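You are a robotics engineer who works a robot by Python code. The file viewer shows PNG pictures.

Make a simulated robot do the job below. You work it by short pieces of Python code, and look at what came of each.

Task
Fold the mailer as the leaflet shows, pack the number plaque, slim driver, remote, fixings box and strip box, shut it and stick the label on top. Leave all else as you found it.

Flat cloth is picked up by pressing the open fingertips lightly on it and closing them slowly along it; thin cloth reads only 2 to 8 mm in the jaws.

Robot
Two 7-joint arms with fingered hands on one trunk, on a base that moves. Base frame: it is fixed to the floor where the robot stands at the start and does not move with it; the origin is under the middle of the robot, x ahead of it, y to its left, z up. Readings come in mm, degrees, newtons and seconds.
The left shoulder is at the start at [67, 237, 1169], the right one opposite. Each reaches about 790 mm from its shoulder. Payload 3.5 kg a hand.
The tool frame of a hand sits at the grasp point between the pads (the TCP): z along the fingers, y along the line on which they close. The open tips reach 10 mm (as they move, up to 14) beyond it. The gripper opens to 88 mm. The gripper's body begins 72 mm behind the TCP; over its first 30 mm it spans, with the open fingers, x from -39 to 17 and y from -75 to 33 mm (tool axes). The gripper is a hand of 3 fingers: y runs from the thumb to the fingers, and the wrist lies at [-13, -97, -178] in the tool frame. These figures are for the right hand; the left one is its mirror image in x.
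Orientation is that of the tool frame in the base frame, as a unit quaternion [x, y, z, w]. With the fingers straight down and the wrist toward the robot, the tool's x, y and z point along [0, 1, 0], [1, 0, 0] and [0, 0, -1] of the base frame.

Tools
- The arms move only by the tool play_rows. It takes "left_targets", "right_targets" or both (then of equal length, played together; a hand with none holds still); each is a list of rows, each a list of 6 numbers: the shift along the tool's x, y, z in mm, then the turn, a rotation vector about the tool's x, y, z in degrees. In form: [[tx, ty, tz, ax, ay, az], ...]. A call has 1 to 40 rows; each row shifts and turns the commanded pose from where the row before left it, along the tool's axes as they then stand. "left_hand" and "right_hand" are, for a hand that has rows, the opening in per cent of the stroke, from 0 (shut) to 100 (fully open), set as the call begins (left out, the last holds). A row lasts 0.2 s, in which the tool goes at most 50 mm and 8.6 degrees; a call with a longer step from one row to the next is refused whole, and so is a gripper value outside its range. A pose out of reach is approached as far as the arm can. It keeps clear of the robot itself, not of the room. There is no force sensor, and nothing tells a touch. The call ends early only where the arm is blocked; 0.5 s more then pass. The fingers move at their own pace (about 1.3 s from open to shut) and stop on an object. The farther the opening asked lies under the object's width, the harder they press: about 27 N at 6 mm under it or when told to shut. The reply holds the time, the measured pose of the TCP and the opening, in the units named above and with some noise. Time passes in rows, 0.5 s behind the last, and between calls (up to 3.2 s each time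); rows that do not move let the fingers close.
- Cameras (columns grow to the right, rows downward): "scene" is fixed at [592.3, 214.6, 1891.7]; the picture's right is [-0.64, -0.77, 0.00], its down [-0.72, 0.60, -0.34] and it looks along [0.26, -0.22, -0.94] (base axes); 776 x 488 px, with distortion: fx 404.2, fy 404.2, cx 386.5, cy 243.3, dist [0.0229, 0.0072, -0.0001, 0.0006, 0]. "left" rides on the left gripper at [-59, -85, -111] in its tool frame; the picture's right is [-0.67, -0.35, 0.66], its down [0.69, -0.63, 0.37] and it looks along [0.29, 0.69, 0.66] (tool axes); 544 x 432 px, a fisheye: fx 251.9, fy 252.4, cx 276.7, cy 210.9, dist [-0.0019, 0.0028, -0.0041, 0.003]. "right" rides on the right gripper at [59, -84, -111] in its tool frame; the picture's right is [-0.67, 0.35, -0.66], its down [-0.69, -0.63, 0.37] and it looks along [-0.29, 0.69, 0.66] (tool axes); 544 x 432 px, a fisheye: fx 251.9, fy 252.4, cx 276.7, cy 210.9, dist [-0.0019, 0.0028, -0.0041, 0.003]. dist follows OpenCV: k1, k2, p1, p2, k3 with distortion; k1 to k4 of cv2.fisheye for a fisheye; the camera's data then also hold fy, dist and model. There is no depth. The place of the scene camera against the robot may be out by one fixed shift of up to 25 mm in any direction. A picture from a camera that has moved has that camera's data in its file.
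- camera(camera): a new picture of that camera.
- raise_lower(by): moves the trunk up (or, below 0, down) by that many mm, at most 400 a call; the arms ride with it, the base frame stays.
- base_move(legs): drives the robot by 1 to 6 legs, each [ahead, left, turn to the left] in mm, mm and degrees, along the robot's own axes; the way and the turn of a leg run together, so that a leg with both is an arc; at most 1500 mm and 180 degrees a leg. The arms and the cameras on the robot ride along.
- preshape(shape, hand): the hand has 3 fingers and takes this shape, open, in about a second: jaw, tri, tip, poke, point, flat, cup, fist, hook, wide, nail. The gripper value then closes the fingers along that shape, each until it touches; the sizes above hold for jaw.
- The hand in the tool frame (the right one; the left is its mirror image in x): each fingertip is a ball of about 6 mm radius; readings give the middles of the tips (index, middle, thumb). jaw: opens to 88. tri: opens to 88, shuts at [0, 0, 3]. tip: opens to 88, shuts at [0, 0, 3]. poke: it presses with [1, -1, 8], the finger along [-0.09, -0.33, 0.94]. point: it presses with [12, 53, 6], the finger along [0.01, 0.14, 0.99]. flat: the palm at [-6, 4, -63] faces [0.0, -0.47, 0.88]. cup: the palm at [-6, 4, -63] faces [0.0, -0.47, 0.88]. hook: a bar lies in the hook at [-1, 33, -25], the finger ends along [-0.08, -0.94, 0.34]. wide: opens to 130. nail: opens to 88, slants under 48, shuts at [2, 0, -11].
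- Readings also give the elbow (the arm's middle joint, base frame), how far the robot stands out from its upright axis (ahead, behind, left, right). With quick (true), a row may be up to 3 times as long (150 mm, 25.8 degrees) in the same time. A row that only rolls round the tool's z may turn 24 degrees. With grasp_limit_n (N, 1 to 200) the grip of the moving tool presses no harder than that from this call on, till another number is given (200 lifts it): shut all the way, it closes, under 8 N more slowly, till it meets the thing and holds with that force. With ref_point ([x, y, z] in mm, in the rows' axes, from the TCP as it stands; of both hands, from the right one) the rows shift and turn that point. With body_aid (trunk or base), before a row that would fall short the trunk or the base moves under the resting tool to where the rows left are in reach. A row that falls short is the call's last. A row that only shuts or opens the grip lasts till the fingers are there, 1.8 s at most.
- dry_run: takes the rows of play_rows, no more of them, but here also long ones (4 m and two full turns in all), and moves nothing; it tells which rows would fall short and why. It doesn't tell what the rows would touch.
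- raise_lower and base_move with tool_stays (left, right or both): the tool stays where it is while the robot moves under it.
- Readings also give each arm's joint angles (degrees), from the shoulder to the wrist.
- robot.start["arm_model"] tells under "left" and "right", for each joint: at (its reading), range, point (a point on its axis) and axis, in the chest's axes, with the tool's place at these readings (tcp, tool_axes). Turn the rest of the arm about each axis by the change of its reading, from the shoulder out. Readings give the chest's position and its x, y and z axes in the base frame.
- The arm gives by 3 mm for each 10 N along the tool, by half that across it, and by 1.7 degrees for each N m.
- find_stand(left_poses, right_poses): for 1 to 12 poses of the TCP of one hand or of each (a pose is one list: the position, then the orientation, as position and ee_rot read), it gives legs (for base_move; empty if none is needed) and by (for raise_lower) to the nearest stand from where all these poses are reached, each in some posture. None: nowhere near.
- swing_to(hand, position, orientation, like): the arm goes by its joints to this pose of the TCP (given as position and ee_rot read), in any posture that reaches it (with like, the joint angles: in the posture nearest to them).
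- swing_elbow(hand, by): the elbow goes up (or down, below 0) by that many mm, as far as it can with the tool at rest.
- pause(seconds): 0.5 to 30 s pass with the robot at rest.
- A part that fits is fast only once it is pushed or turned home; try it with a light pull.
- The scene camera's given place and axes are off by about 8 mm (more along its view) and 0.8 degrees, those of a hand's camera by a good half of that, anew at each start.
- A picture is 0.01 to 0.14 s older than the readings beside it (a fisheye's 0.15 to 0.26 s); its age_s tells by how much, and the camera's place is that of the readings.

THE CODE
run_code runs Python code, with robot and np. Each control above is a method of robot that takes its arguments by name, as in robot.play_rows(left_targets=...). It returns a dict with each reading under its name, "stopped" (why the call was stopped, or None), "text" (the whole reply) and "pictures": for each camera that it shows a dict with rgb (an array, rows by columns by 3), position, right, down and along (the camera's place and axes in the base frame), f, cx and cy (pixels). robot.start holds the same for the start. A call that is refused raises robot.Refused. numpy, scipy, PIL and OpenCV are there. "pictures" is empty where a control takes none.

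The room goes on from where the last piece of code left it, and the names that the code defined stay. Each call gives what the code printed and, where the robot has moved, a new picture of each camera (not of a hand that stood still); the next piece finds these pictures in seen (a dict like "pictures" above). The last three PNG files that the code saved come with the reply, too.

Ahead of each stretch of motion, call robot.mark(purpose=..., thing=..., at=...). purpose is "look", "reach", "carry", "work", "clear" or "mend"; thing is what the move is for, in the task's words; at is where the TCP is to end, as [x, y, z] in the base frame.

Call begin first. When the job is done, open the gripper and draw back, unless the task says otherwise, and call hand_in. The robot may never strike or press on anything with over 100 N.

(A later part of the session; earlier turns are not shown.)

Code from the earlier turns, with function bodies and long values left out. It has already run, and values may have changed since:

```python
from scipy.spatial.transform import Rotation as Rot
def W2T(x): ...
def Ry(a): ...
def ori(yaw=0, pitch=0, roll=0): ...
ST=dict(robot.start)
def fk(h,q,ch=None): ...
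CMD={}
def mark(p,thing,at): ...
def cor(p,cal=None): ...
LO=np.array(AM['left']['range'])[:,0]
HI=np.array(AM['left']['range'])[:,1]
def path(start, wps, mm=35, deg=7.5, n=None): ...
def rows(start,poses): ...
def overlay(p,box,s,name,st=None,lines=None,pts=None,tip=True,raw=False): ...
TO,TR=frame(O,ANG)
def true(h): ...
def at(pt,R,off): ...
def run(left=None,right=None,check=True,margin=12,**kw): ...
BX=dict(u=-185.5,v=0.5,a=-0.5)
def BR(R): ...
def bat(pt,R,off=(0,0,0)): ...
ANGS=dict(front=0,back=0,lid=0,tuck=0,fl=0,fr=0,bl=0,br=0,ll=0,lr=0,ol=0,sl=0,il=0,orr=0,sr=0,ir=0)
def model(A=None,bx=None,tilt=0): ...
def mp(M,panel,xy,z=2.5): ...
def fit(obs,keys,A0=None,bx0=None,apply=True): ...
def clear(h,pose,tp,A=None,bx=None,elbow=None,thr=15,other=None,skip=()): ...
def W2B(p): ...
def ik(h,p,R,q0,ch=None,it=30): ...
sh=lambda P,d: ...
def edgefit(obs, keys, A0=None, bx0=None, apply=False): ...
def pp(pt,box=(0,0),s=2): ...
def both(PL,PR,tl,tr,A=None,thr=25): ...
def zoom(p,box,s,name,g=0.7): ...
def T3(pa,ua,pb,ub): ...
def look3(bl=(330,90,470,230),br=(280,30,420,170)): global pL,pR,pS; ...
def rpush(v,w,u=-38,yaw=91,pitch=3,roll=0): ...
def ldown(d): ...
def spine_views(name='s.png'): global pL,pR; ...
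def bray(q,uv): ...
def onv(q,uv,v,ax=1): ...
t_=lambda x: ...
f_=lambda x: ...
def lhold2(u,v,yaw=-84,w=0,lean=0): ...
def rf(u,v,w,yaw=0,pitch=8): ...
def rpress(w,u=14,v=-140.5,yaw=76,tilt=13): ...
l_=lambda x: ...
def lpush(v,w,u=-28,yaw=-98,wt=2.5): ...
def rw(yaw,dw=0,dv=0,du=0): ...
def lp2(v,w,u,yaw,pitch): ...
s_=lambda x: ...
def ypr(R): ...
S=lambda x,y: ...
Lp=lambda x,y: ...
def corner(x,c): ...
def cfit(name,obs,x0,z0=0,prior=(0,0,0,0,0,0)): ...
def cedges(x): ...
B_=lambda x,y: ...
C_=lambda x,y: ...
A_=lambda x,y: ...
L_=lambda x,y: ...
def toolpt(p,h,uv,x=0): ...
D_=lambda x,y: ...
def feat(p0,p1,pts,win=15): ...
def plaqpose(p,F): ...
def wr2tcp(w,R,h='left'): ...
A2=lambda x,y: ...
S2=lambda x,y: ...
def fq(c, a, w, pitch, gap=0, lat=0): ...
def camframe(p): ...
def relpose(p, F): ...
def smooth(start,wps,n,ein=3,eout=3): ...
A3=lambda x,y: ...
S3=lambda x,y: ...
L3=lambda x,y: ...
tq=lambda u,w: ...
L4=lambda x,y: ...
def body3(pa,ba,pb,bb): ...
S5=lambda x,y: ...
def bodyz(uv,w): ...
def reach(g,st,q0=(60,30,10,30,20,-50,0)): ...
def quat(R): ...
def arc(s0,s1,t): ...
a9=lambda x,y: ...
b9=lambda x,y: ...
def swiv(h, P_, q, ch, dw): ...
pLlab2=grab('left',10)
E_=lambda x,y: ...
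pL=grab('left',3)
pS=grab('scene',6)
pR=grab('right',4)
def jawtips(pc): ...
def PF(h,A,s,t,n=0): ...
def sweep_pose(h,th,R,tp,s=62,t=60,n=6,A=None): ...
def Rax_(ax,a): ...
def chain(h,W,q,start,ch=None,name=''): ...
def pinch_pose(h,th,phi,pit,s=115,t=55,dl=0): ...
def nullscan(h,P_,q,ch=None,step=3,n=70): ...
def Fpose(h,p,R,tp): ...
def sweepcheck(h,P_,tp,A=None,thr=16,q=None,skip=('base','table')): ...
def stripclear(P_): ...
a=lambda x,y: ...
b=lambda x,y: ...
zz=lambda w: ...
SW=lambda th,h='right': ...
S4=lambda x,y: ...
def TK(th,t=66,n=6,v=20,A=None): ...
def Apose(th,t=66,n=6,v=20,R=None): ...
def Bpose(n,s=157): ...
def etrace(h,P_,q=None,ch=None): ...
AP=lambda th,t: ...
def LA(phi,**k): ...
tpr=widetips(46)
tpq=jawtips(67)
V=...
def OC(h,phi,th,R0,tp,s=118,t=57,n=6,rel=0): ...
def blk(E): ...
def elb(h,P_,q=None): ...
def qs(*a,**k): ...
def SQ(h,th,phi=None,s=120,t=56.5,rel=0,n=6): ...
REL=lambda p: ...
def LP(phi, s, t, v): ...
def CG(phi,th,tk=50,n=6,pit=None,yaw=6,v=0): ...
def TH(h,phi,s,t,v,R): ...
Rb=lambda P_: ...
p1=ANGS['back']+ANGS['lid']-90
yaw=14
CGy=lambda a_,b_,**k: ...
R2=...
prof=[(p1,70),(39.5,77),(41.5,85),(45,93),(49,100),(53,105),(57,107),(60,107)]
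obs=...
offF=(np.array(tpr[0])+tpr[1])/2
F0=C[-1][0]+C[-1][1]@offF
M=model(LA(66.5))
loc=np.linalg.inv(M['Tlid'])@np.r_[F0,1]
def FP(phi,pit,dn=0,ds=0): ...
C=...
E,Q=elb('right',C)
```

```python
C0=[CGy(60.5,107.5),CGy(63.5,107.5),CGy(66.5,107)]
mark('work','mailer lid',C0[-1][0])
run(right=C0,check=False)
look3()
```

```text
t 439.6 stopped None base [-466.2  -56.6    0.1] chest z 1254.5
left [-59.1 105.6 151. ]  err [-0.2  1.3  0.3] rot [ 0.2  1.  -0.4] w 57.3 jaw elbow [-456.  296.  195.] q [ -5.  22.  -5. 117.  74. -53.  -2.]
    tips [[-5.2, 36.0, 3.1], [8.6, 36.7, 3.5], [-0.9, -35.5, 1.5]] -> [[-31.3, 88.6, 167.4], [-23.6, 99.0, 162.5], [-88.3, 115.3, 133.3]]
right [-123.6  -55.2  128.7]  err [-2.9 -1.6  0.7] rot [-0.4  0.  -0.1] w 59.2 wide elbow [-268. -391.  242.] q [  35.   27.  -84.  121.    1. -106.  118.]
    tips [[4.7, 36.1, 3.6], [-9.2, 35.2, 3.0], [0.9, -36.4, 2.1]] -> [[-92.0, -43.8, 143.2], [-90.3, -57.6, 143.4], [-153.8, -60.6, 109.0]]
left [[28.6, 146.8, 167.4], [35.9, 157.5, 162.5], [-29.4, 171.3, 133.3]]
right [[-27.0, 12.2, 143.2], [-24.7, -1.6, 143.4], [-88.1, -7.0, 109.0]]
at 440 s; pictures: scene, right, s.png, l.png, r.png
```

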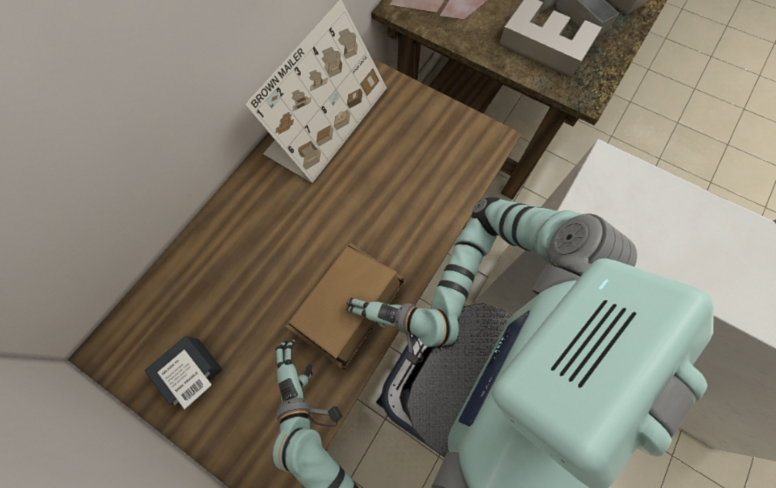

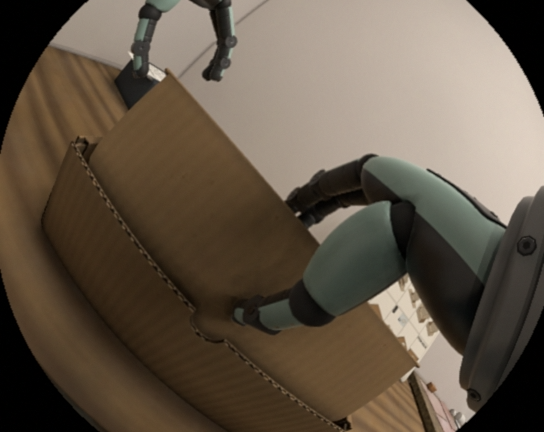

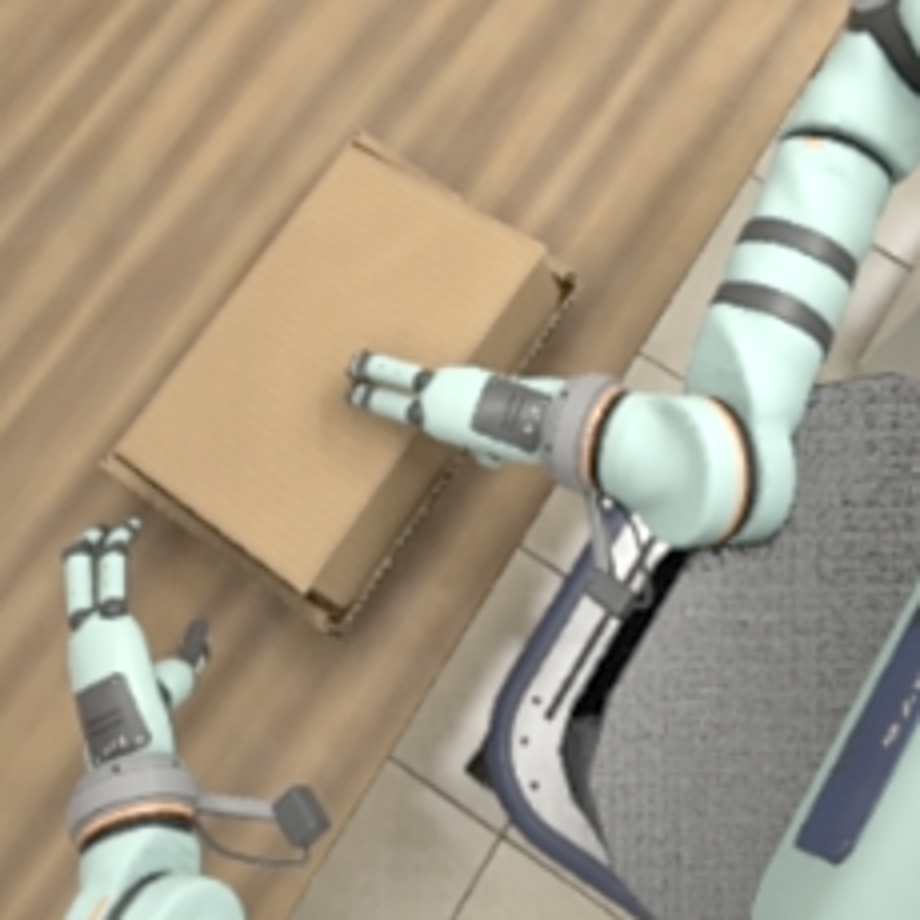

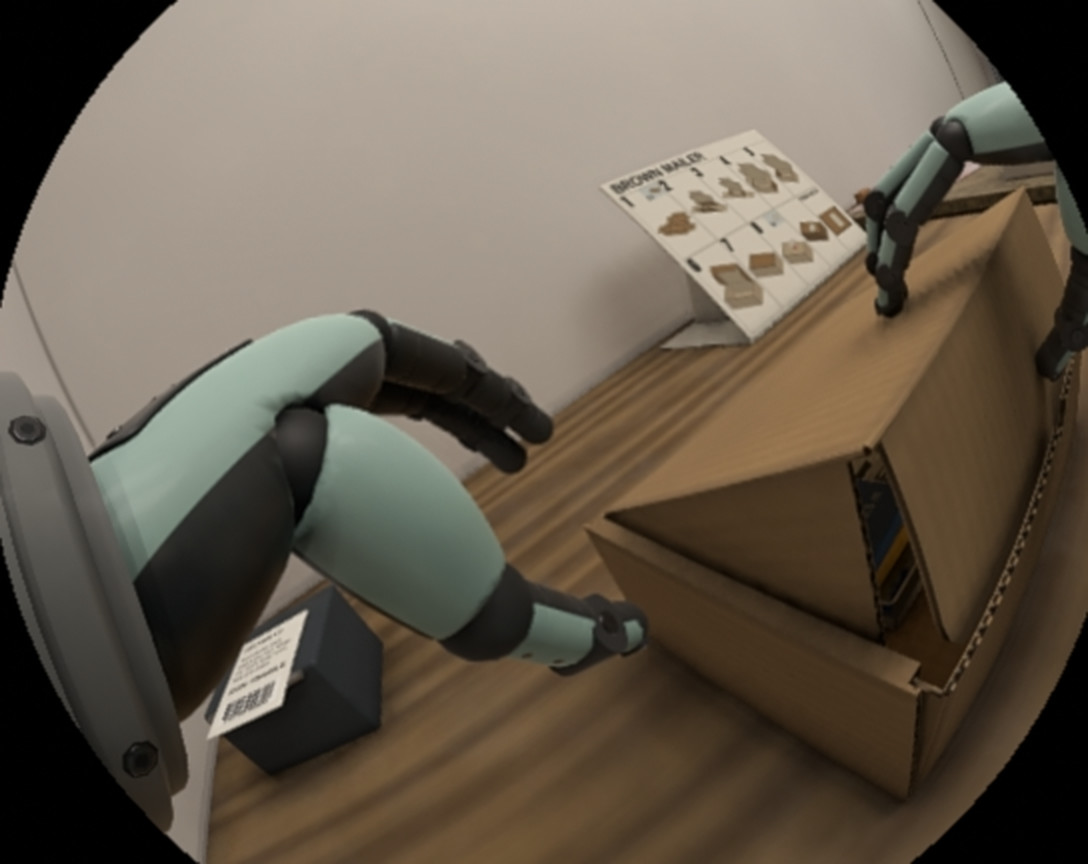

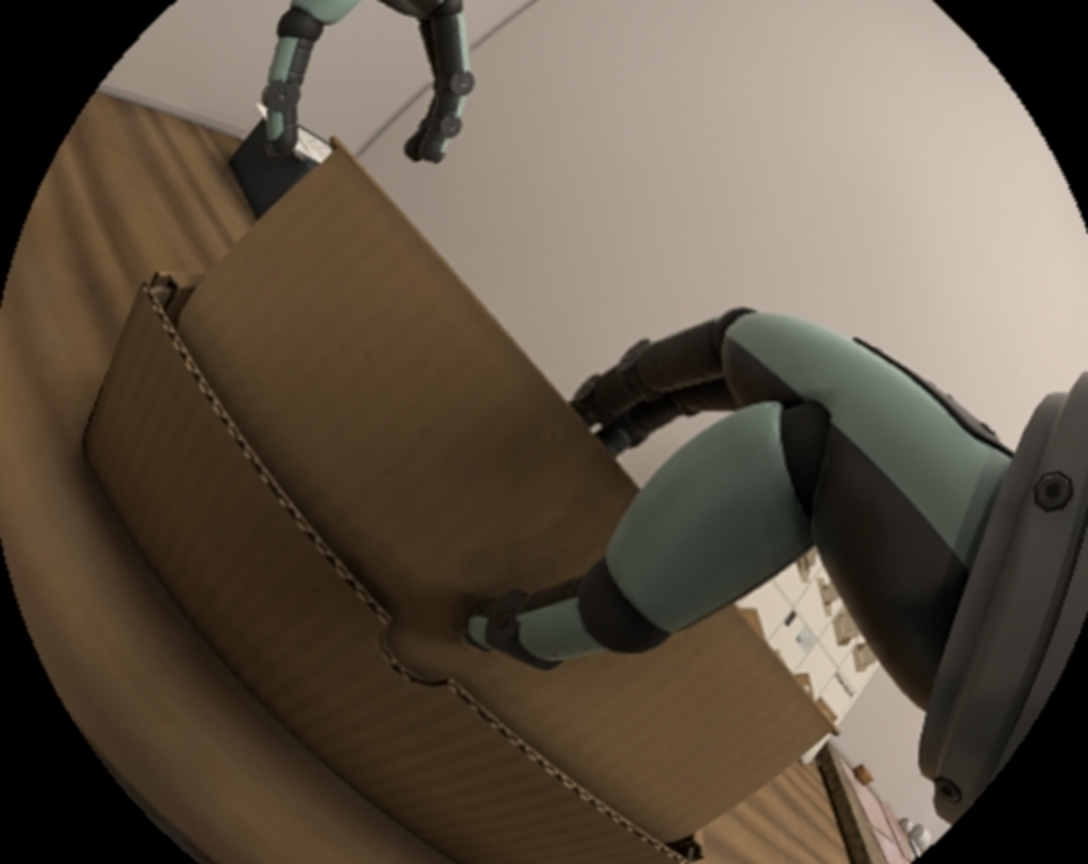

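```python
C1=[sh(p_,[1.5,0,0]) for p_ in C[3:]]
mark('work','mailer lid',C1[-1][0])
run(right=C1,check=False)
print(W2B(true('right')[0]),W2B(CMD['right'][0]))
look3()
```

```text
t 441.7 stopped None base [-466.2  -56.7    0.1] chest z 1254.3
left [-58.9 105.9 150.8]  err [-0.1  1.6  0.1] rot [ 0.2  1.  -0.4] w 57.3 jaw elbow [-456.  296.  195.] q [ -5.  22.  -5. 117.  74. -53.  -2.]
    tips [[-5.2, 36.0, 3.1], [8.6, 36.7, 3.5], [-0.9, -35.5, 1.5]] -> [[-31.1, 88.8, 167.2], [-23.4, 99.2, 162.3], [-88.2, 115.5, 133.1]]
right [-140.9  -55.5   99.1]  err [-2.5 -2.   1.7] rot [-0.3  0.3  0.4] w 57.5 wide elbow [-266. -364.  235.] q [  34.   22.  -67.  117.   43. -113.  105.]
    tips [[5.0, 35.2, 2.7], [-9.3, 34.8, 3.9], [0.9, -36.4, 2.1]] -> [[-107.8, -43.3, 94.3], [-105.2, -57.3, 93.2], [-176.8, -62.4, 99.1]]
[-74.9293396   -0.4639142   96.85206757] [-73.04968928   0.63106787  97.40795813]
left [[28.8, 147.1, 167.2], [36.0, 157.7, 162.3], [-29.3, 171.5, 133.1]]
right [[-42.8, 12.1, 94.3], [-39.7, -1.9, 93.2], [-111.0, -9.6, 99.1]]
at 442 s; pictures: scene, right, s.png, l.png, r.png
```

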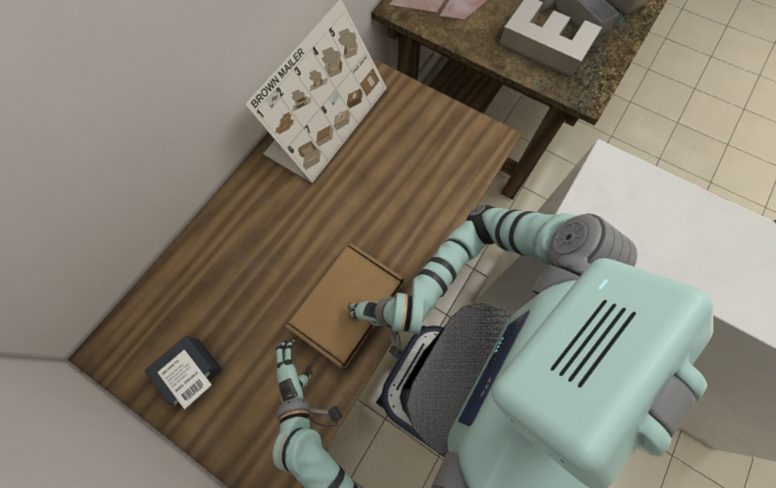

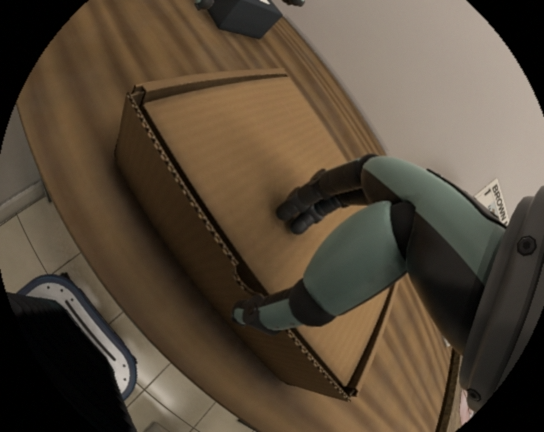

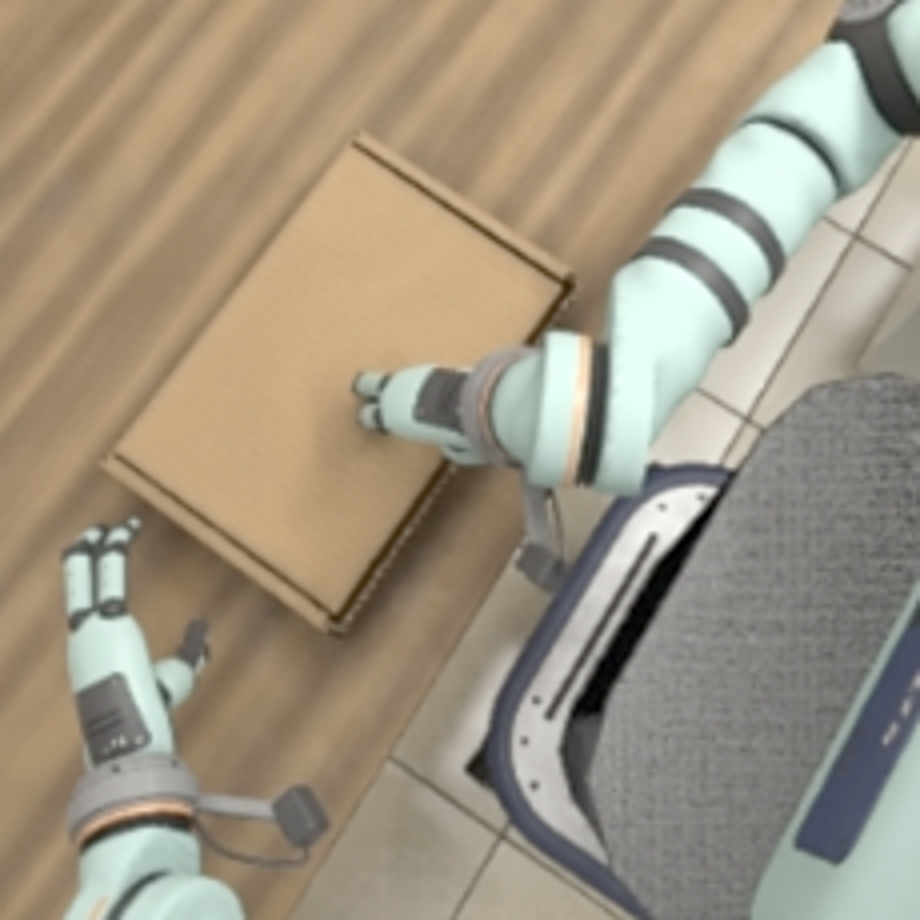

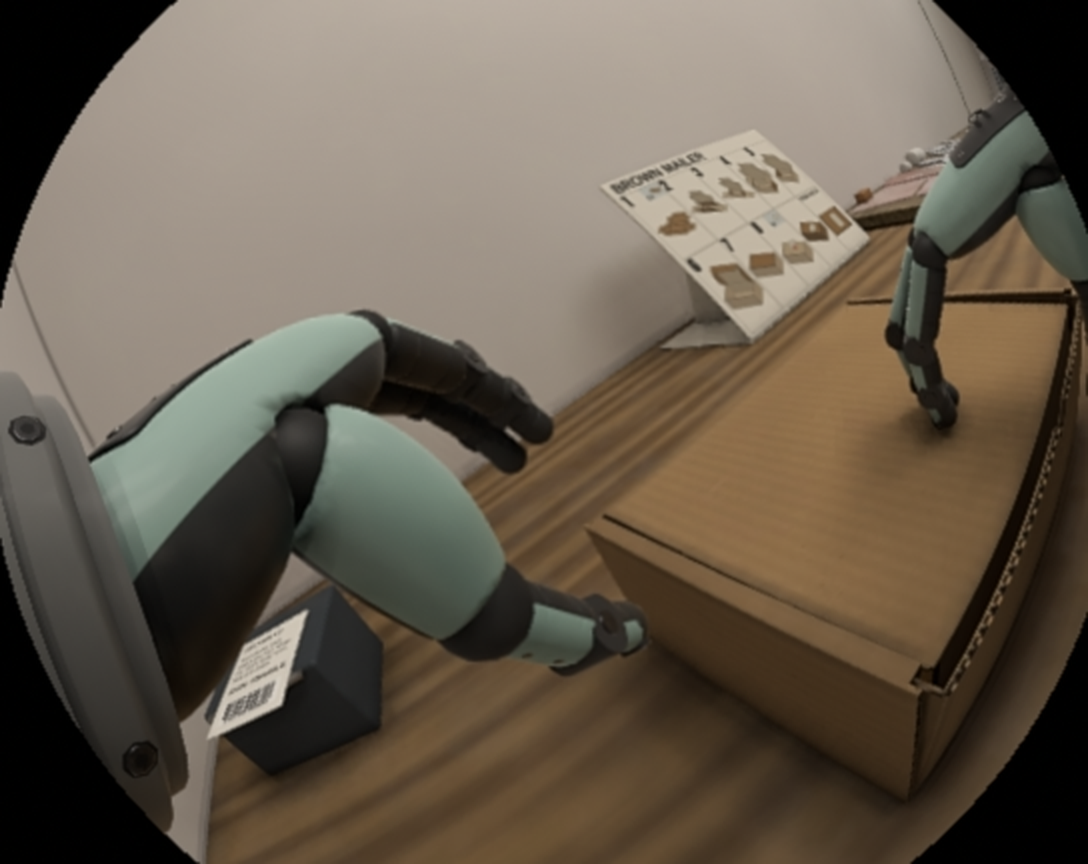

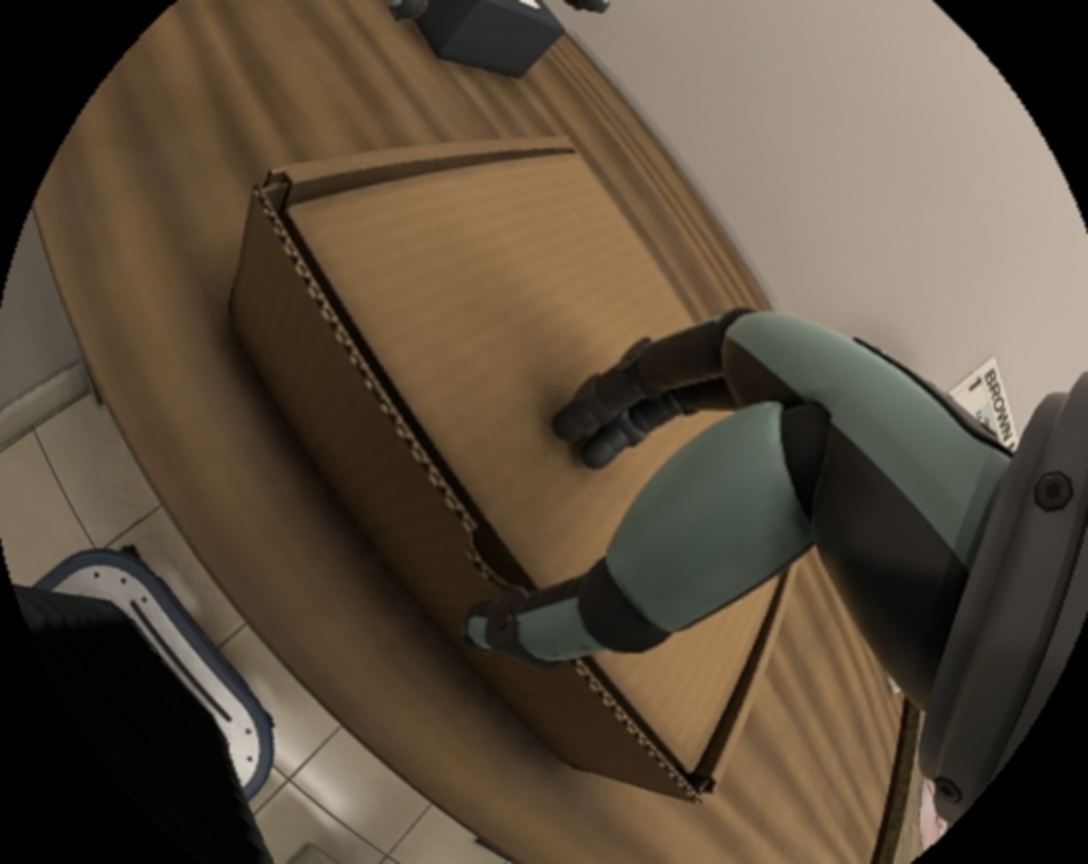

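```python
zoom(pLlab2,(280,200,430,295),7,'a.png');zoom(pL,(95,295,195,390),9,'b.png')
for yaw_,v in((0,300),(-6,300),(4,298)):
    Rg=ori(yaw_,59);G=(np.array([119,v,71.]),Rg)
    W=[((-45,190,150),Ry(-40)@ori(-8,0,-18)),((20,275,110),ori(yaw_,55)),(G[0]-[45,0,-4],Rg),G,(G[0]+[-12,0,55],ori(yaw_,65)),((70,260,150),ori(yaw_,70)),((-40,100,150),ori(0,73)),bat([-42,-15,135],ori(0,75)),bat([-42,-15,112],ori(0,78))]
    P_=path(CMD['left'],W);E,Q=elb('left',P_);print(yaw_,'el v',E[:,1].round().astype(int).tolist(),'\n q6',Q[:,5].round().astype(int).tolist(),'\n q4',Q[:,3].round().astype(int).tolist(),'lim',np.minimum(Q-LO,HI-Q).min().round(),E[-1].round(),Q[-1].round())
```

```text
0 el v [285, 277, 269, 265, 277, 313, 339, 348, 341, 331, 342, 345, 338, 326, 311, 295, 278, 261, 244, 226, 207, 189, 170, 150, 142] 
 q6 [-47, -42, -36, -26, -12, 8, 24, 34, 40, 42, 41, 41, 42, 42, 42, 43, 44, 45, 47, 49, 52, 55, 58, 62, 73] 
 q4 [117, 118, 117, 112, 105, 98, 88, 76, 64, 56, 65, 73, 80, 85, 89, 93, 95, 97, 98, 97, 95, 92, 89, 85, 74] lim 19.0 [-476.  142.  176.] [ -7.  -4. -46.  74.  16.  73. -69.]
-6 el v [285, 277, 269, 278, 317, 372, 377, 372, 358, 346, 361, 367, 364, 351, 334, 314, 293, 272, 250, 232, 213, 194, 175, 155, 146] 
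 q6 [-47, -42, -36, -25, -6, 20, 31, 39, 44, 46, 45, 45, 45, 45, 44, 44, 45, 47, 49, 51, 53, 56, 59, 63, 74] 
 q4 [117, 118, 117, 111, 104, 95, 85, 72, 60, 53, 62, 71, 78, 84, 89, 93, 95, 97, 98, 97, 95, 92, 89, 85, 74] lim 20.0 [-472.  146.  175.] [ -6.  -3. -47.  74.  17.  74. -70.]
4 el v [285, 277, 268, 258, 255, 266, 285, 314, 320, 312, 318, 320, 311, 300, 286, 272, 259, 245, 232, 214, 196, 178, 159, 141, 134] 
 q6 [-47, -42, -36, -27, -16, -2, 14, 26, 35, 38, 37, 36, 37, 38, 38, 39, 40, 42, 44, 46, 49, 52, 56, 60, 71] 
 q4 [117, 118, 117, 113, 107, 100, 92, 81, 68, 58, 64, 72, 80, 85, 89, 92, 95, 97, 98, 97, 95, 92, 89, 85, 74] lim 17.0 [-483.  134.  178.] [ -9.  -6. -43.  74.  12.  71. -66.]
at 442 s; pictures: a.png, b.png
```

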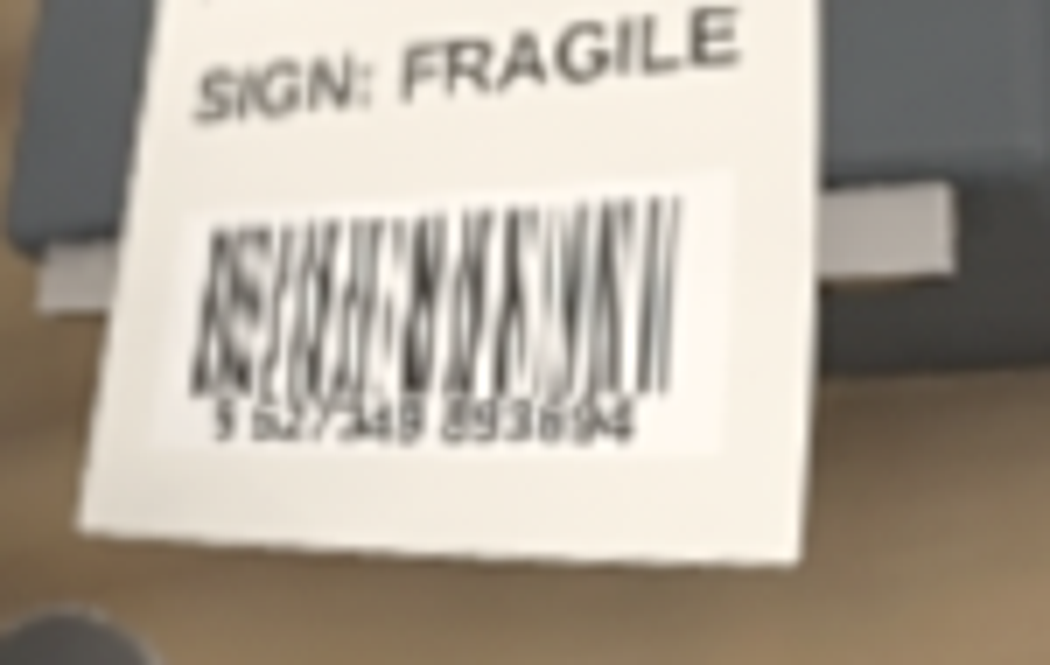

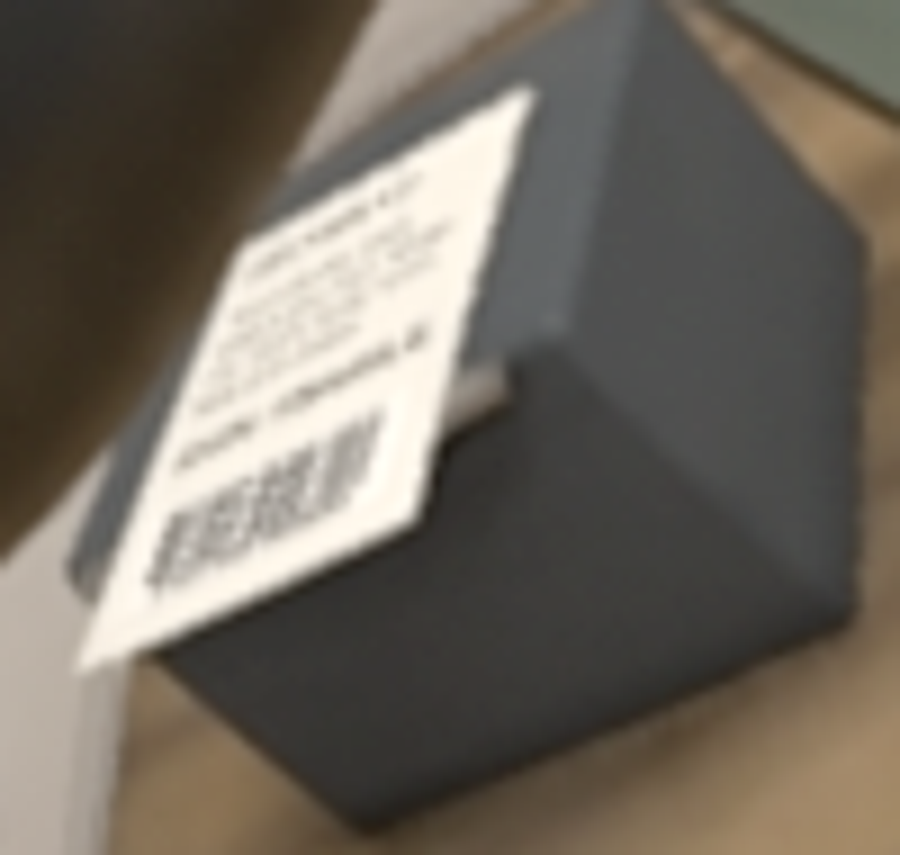

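```python
a=lambda x,y:pp((x,y),(280,200),7);b=lambda x,y:pp((x,y),(95,295),9);c_=lambda x,y:pp((x,y),(130,320),8)
print(T3(pLlab2,a(803,568),pL,b(421,522)),T3(pLlab2,a(74,531),pL,b(73,675)))
print(T3(pS,c_(657,519),pL,b(421,522)),T3(pS,c_(437,719),pL,b(73,675)),T3(pS,c_(436,232),pL,b(538,87)))
print('bar',T3(pLlab2,a(952,272),pL,b(510,400)))
Rg=ori(-2,59);G=(np.array([118.5,306,71.]),Rg);PG=(G[0]+[-42,1,6],Rg)
q0=np.array(ST['left_joint angles'],float)
qg=ik('left',*PG,[15,20,-10,70,30,38,-20],it=200)[0];nullscan('left',PG,qg)
```

```text
(array([ 96.4640732 , 275.35629577,  72.86131512]), [0.9, 0.9]) (array([114.59910634, 349.8947961 ,  74.63942213]), [0.9, 0.9])
(array([ 97.4944964 , 275.79582481,  72.21426179]), [0.9, 0.9]) (array([115.04409055, 350.96467365,  73.75197702]), [1.4, 1.4]) (array([209.95819393, 248.64521342,  72.17729011]), [0.5, 0.5])
bar (array([118.32641999, 259.30280248,  69.70259366]), [0.0, 0.0])
    [  32.  -12.   78.   68. -121.   70.   41.] [-295.  134.  215.]
    [ 20.  -7.  52.  67. -96.  54.  47.] [-338.  165.  191.]
    [ 12.   3.  29.  67. -67.  39.  44.] [-370.  212.  182.]
    [  8.  13.  12.  66. -34.  30.  29.] [-385.  256.  186.]
    [ 8. 21. -2. 66. -2. 28.  9.] [-388.  292.  197.]
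    [  9.  31. -18.  67.  32.  33. -14.] [-381.  331.  217.]
    [ 15.  42. -39.  67.  58.  46. -30.] [-357.  369.  250.]
    [ 27.  51. -67.  67.  76.  64. -39.] [-314.  390.  292.]
    [ 43.  52. -99.  68.  89.  82. -41.] [-262.  385.  331.]
    [  59.   46. -130.   67.  103.   99.  -39.] [-211.  350.  359.]
at 442 s; pictures: none, as the robot has not moved
```

```python
def fkT(h,q):
    P_,Q_,_=fk(h,q);return np.ravel(W2T(P_)),TR.T@Q_
LABN=np.array([106,313,72.8]);ax=np.array([.972,-.235,0]);lat=np.array([.235,.972,0])
G=(LABN+16*ax-5*lat,Rg);PG=(G[0]+[-44,1.5,5],Rg)
qg=ik('left',*PG,[8,20,0,66,-7,28,12],it=100)[0];print(qg.round())
e0=CMD['left'][0]-fkT('left',q0)[0];print(e0)
def jpath(h,qa,qb,n,start,end):
    v=np.array([min(1,(i+1)/3,(n-i)/4) for i in range(n)]);t=np.cumsum(v)/v.sum();a_=fkT(h,qa);b_=fkT(h,qb);out=[]
    for s in t:
        p,R=fkT(h,qa+(qb-qa)*s);dp=(start[0]-a_[0])*(1-s)+(end[0]-b_[0])*s
        dr=Rot.from_matrix(start[1]@a_[1].T).as_rotvec()*(1-s)+Rot.from_matrix(end[1]@b_[1].T).as_rotvec()*s
        out.append((p+dp,Rot.from_rotvec(dr).as_matrix()@R))
    return out
Lj=jpath('left',q0,qg,14,CMD['left'],PG)
E,Q=elb('left',Lj)
for p_,e,q in zip(Lj,E,Q): print(p_[0].round(),ypr(p_[1]),e.round(),q.round())
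ANGS.update(LA(91.5,tuck=84));BX['u']+=3.5
sweepcheck('left',Lj,jawtips(60),thr=20,skip=('base',));print(np.abs(np.array(rows(CMD['left'],Lj))).max(0).round(1))
```

```text
[ 7. 20.  0. 67. -7. 28. 12.]
[ 3.00098855 -2.06860353 -2.4662593 ]
[-49. 113. 146.] [-18.2  29.4 -23.5] [-457.  287.  190.] [ -5.  20.  -5. 115.  71. -51.  -4.]
[-31. 130. 137.] [-13.6  29.9 -22.8] [-454.  277.  186.] [ -4.  18.  -3. 112.  68. -48.  -5.]
[ -7. 156. 125.] [ -7.5  31.2 -21.5] [-448.  264.  182.] [ -3.  15.   0. 107.  63. -44.  -7.]
[ 13. 183. 115.] [ -2.2  33.2 -20. ] [-441.  254.  180.] [ -2.  13.   3. 103.  58. -38. -10.]
[ 30. 209. 107.] [  2.1  35.7 -18.3] [-433.  248.  179.] [ -0.  12.   5.  99.  56. -32. -14.]
[ 44. 233. 101.] [  5.5  38.6 -16.5] [-426.  248.  179.] [  1.  12.   6.  94.  55. -24. -19.]
[ 55. 255.  96.] [  7.7  41.9 -14.6] [-421.  257.  182.] [  2.  13.   5.  90.  56. -16. -24.]
[ 64. 273.  93.] [  8.7  45.4 -12.5] [-415.  277.  188.] [  3.  18.   1.  86.  58.  -5. -29.]
[ 70. 287.  90.] [  8.6  48.9 -10.1] [-408.  305.  199.] [  4.  24.  -6.  82.  59.   7. -31.]
[ 74. 298.  87.] [ 7.1 52.2 -7.6] [-398.  327.  211.] [  6.  30. -13.  77.  57.  18. -30.]
[ 76. 304.  84.] [ 4.3 55.3 -4.7] [-388.  339.  220.] [  8.  33. -19.  73.  52.  27. -27.]
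[ 77. 306.  81.] [ 1.5 57.3 -2.4] [-381.  344.  225.] [  9.  34. -22.  70.  48.  32. -24.]
[ 77. 306.  79.] [-0.8 58.5 -0.8] [-376.  346.  228.] [ 10.  35. -25.  68.  45.  36. -23.]
[ 76. 306.  78.] [-2. 59.  0.] [-374.  348.  229.] [ 11.  36. -26.  67.  44.  37. -22.]
[36.4  9.3  5.6  3.6  4.4  4.4]
at 442 s; pictures: none, as the robot has not moved
```

```python
for nm,W in {'a':[((-45,150,160),ori(0,25,-12)),((0,225,140),ori(6,30,2)),((50,285,105),ori(4,47,3)),PG],
 'b':[((-45,150,160),ori(0,22,-10)),((0,225,145),ori(8,25,8)),((50,285,108),ori(5,45,6)),PG],
 'c':[((-45,150,160),ori(-3,25,-15)),((0,225,140),ori(2,30,0)),((50,285,105),ori(0,47,0)),PG]}.items():
    P_=smooth(CMD['left'],W,15,ein=2,eout=3);E,Q=elb('left',P_);print(nm,E[:,1].round().astype(int).tolist(),'\n q5',Q[:,4].round().astype(int).tolist(),'\n q6',Q[:,5].round().astype(int).tolist(),'q2min',Q[:,1].min().round());V[nm]=P_
RW=bat([40,-95,160],ori(85,0,0))
Rr=smooth(CMD['right'],[sh(CMD['right'],[0,0,18]),bat([-50,-25,145],ori(30,0,0)),bat([0,-70,160],ori(62,0,0)),RW],15,ein=2,eout=3)
E,Q=elb('right',Rr+[bat([38,-15,100],ori(88)),bat([-35,-15,100],ori(88))]);print(blk(E).round(),Q[-3:].round(),E[-3:].round())
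```

```text
max step 31 mm 7.0 deg
a [286, 272, 249, 225, 201, 193, 191, 189, 203, 223, 238, 263, 285, 294, 298] 
 q5 [69, 61, 50, 41, 32, 26, 20, 13, 10, 9, 7, 7, 6, 5, 4] 
 q6 [-53, -55, -58, -61, -63, -61, -57, -52, -42, -28, -14, 2, 15, 24, 28] q2min 0.0
max step 32 mm 7.4 deg
b [286, 271, 248, 225, 202, 191, 187, 182, 208, 228, 233, 256, 269, 275, 278] 
 q5 [68, 60, 49, 39, 30, 21, 12, 3, 0, -4, -11, -11, -13, -14, -15] 
 q6 [-53, -56, -61, -65, -69, -69, -67, -63, -49, -32, -14, 2, 15, 24, 28] q2min -1.0
max step 28 mm 6.3 deg
c [287, 276, 258, 239, 224, 220, 217, 214, 230, 252, 275, 296, 309, 313, 314] 
 q5 [70, 63, 54, 46, 39, 33, 28, 22, 22, 23, 23, 23, 22, 19, 18] 
 q6 [-53, -54, -58, -61, -62, -60, -56, -51, -41, -28, -14, 2, 16, 25, 30] q2min 5.0
max step 20 mm 6.1 deg
[130. 133. 139. 147. 156. 167. 179. 190. 202. 213. 223. 231. 234. 236. 237. 233. 213.] [[ 56.  50. -64.  97. 107. -59. -20.]
 [ 56.  34. -68.  84. 100. -56. -22.]
 [ 53.  39. -73. 102.  85. -52.  -5.]] [[-206. -470.  383.]
 [-185. -397.  341.]
 [-201. -427.  339.]]
at 442 s; pictures: none, as the robot has not moved
```

```python
Ll=smooth(CMD['left'],[((-45,150,160),ori(-2,25,-14)),((0,225,140),ori(4,30,1)),((48,285,105),ori(2,47,1)),PG],16,ein=2,eout=3)
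sweepcheck('left',Ll,jawtips(55),thr=14,skip=('base',))
mark('reach','label',PG[0])
run(left=Ll,right=Rr,lh=26,rh=32)
look3()
```

```text
max step 27 mm 6.0 deg
left clear {'block': 609, 'wall': 47, 'table': 198, 'lim': 18} e 0.000 end q [ 8. 25. -7. 67. 11. 29.  0.] elbow [-387.  306.  203.] wrist [-125.  326.   86.]
right clear {'block': 129, 'wall': 456, 'table': 173, 'lim': 20} e 0.000 end q [ 56.  50. -64.  97. 107. -59. -20.] elbow [-206. -470.  383.] wrist [ -25. -251.  338.]
dry 16 rows ok
t 445.2 stopped None base [-466.2  -56.7    0.1] chest z 1253.5
left [ 75.5 307.7  76.3]  err [-0.8  1.8 -1.5] rot [ 0.6  0.7 -0.1] w 23.5 jaw elbow [-392.  297.  196.] q [ 6. 22. -1. 69. -2. 27. 10.]
    tips [[-5.7, 17.4, 3.1], [8.3, 16.6, 2.8], [-0.3, -18.3, 1.8]] -> [[87.1, 301.4, 89.4], [87.0, 315.4, 89.0], [67.4, 307.8, 59.8]]
right [ -25.8 -154.2  160.3]  err [-0.2 -0.7  0.3] rot [-0.2  0.3  0.2] w 40.9 wide elbow [-208. -472.  379.] q [ 55.  50. -62.  99. 106. -62. -18.]
    tips [[4.8, 26.5, 3.1], [-9.7, 26.2, 3.2], [0.7, -27.1, 2.9]] -> [[-27.4, -127.3, 157.1], [-13.0, -129.3, 156.9], [-29.9, -181.0, 157.5]]
left [[135.2, 363.9, 89.4], [134.6, 377.9, 89.0], [115.3, 369.5, 59.8]]
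right [[37.3, -68.9, 157.1], [51.7, -70.4, 156.9], [36.9, -122.6, 157.5]]
at 445 s; pictures: scene, right, left, s.png, l.png, r.png
```

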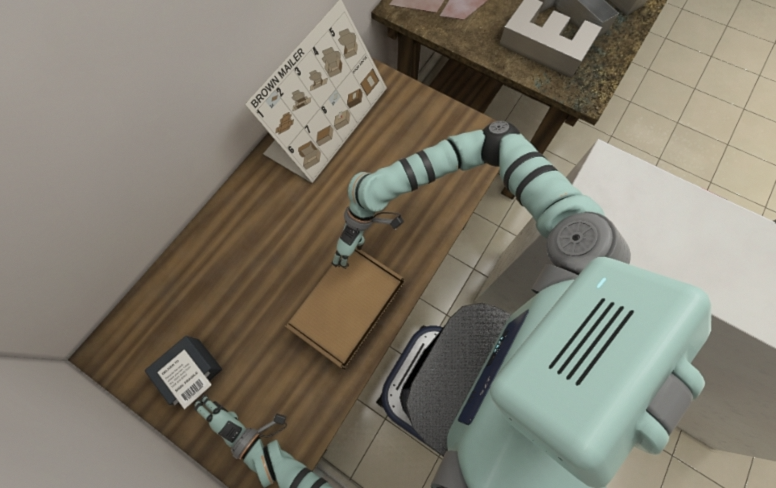

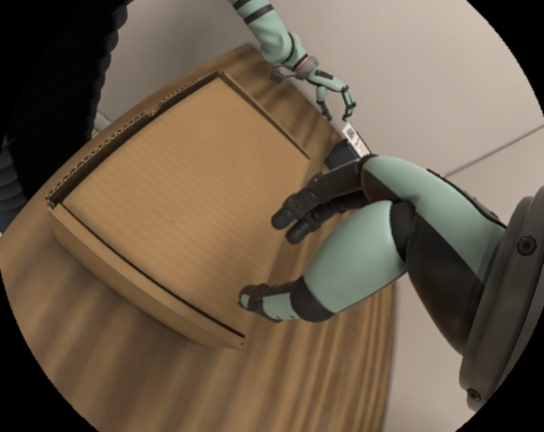

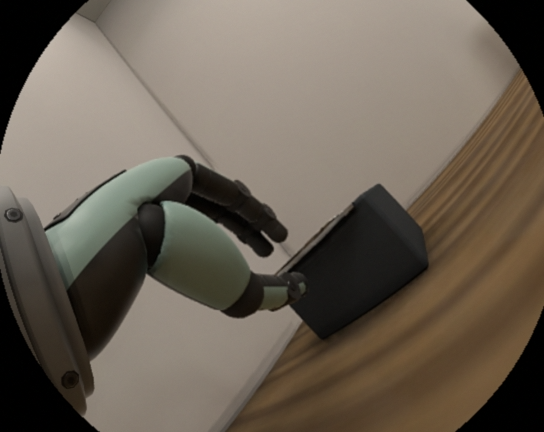

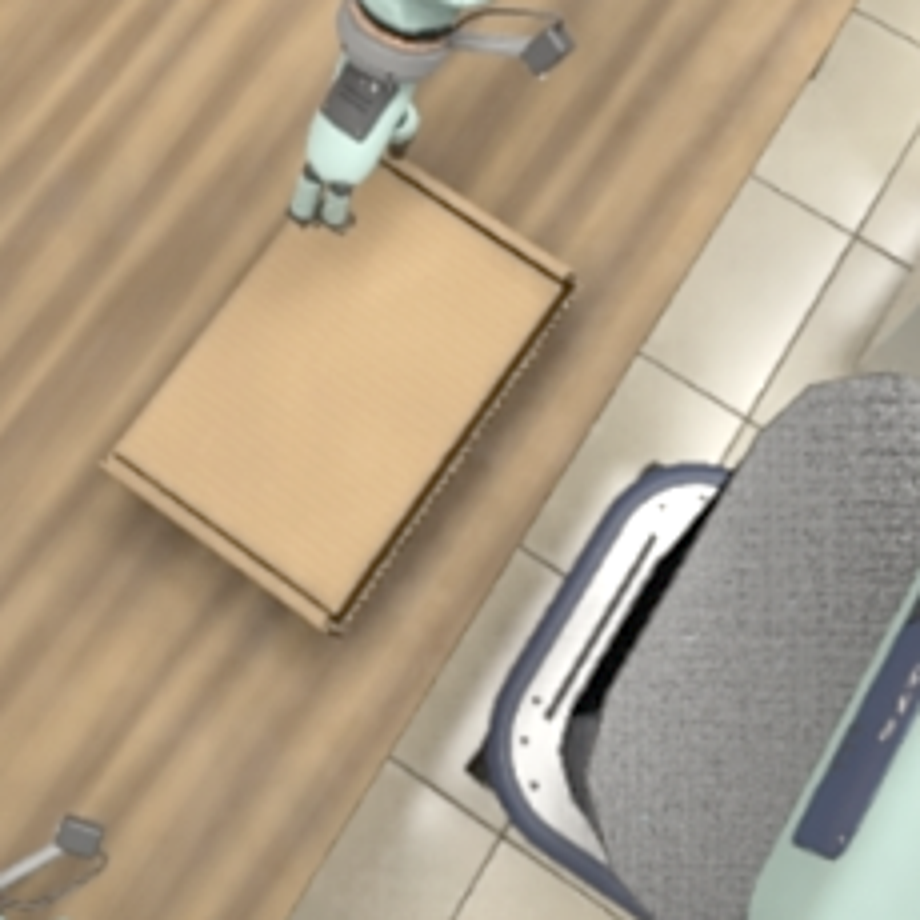

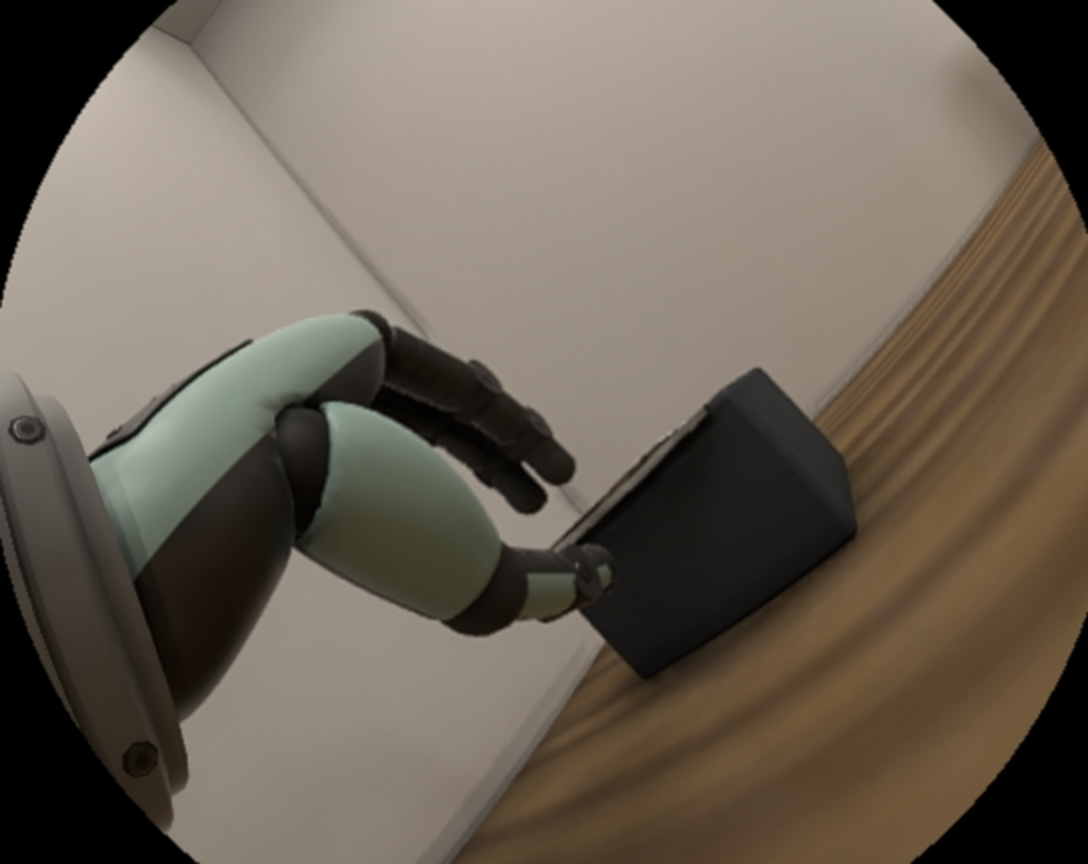

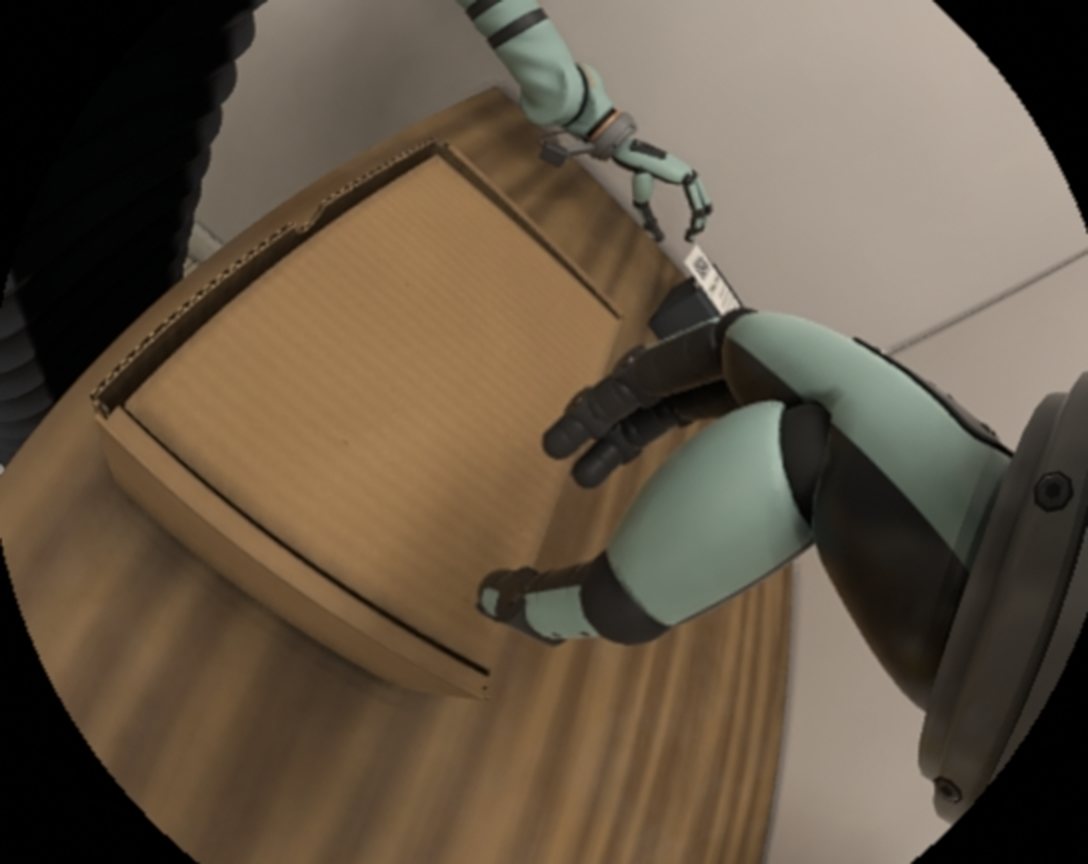

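```python
lab=[(97,275.6,72.5),(115,350.5,73.5),(228,324,72.5),(210,248.6,72.2),(97,275.6,72.5)]
im=overlay(pL,(240,170,400,320),6,None,pts=[np.array(x) for x in lab[:4]]);im=im.point(lambda v:int(255*(v/255)**.6));im.save('l.png')
zoom(pL,(240,170,400,320),6,'a.png',g=.5)
print(true('left')[0],CMD['left'][0],W2T(cor(pL)['position']))
zoom(pS,(130,330,260,460),7,'s.png')
```

```text
[ 76.25309841 307.34001643  76.46703122] [ 76.377 305.88   77.8  ] [-53.90587568 257.77736496  62.22205157]
at 445 s; pictures: l.png, a.png, s.png
```

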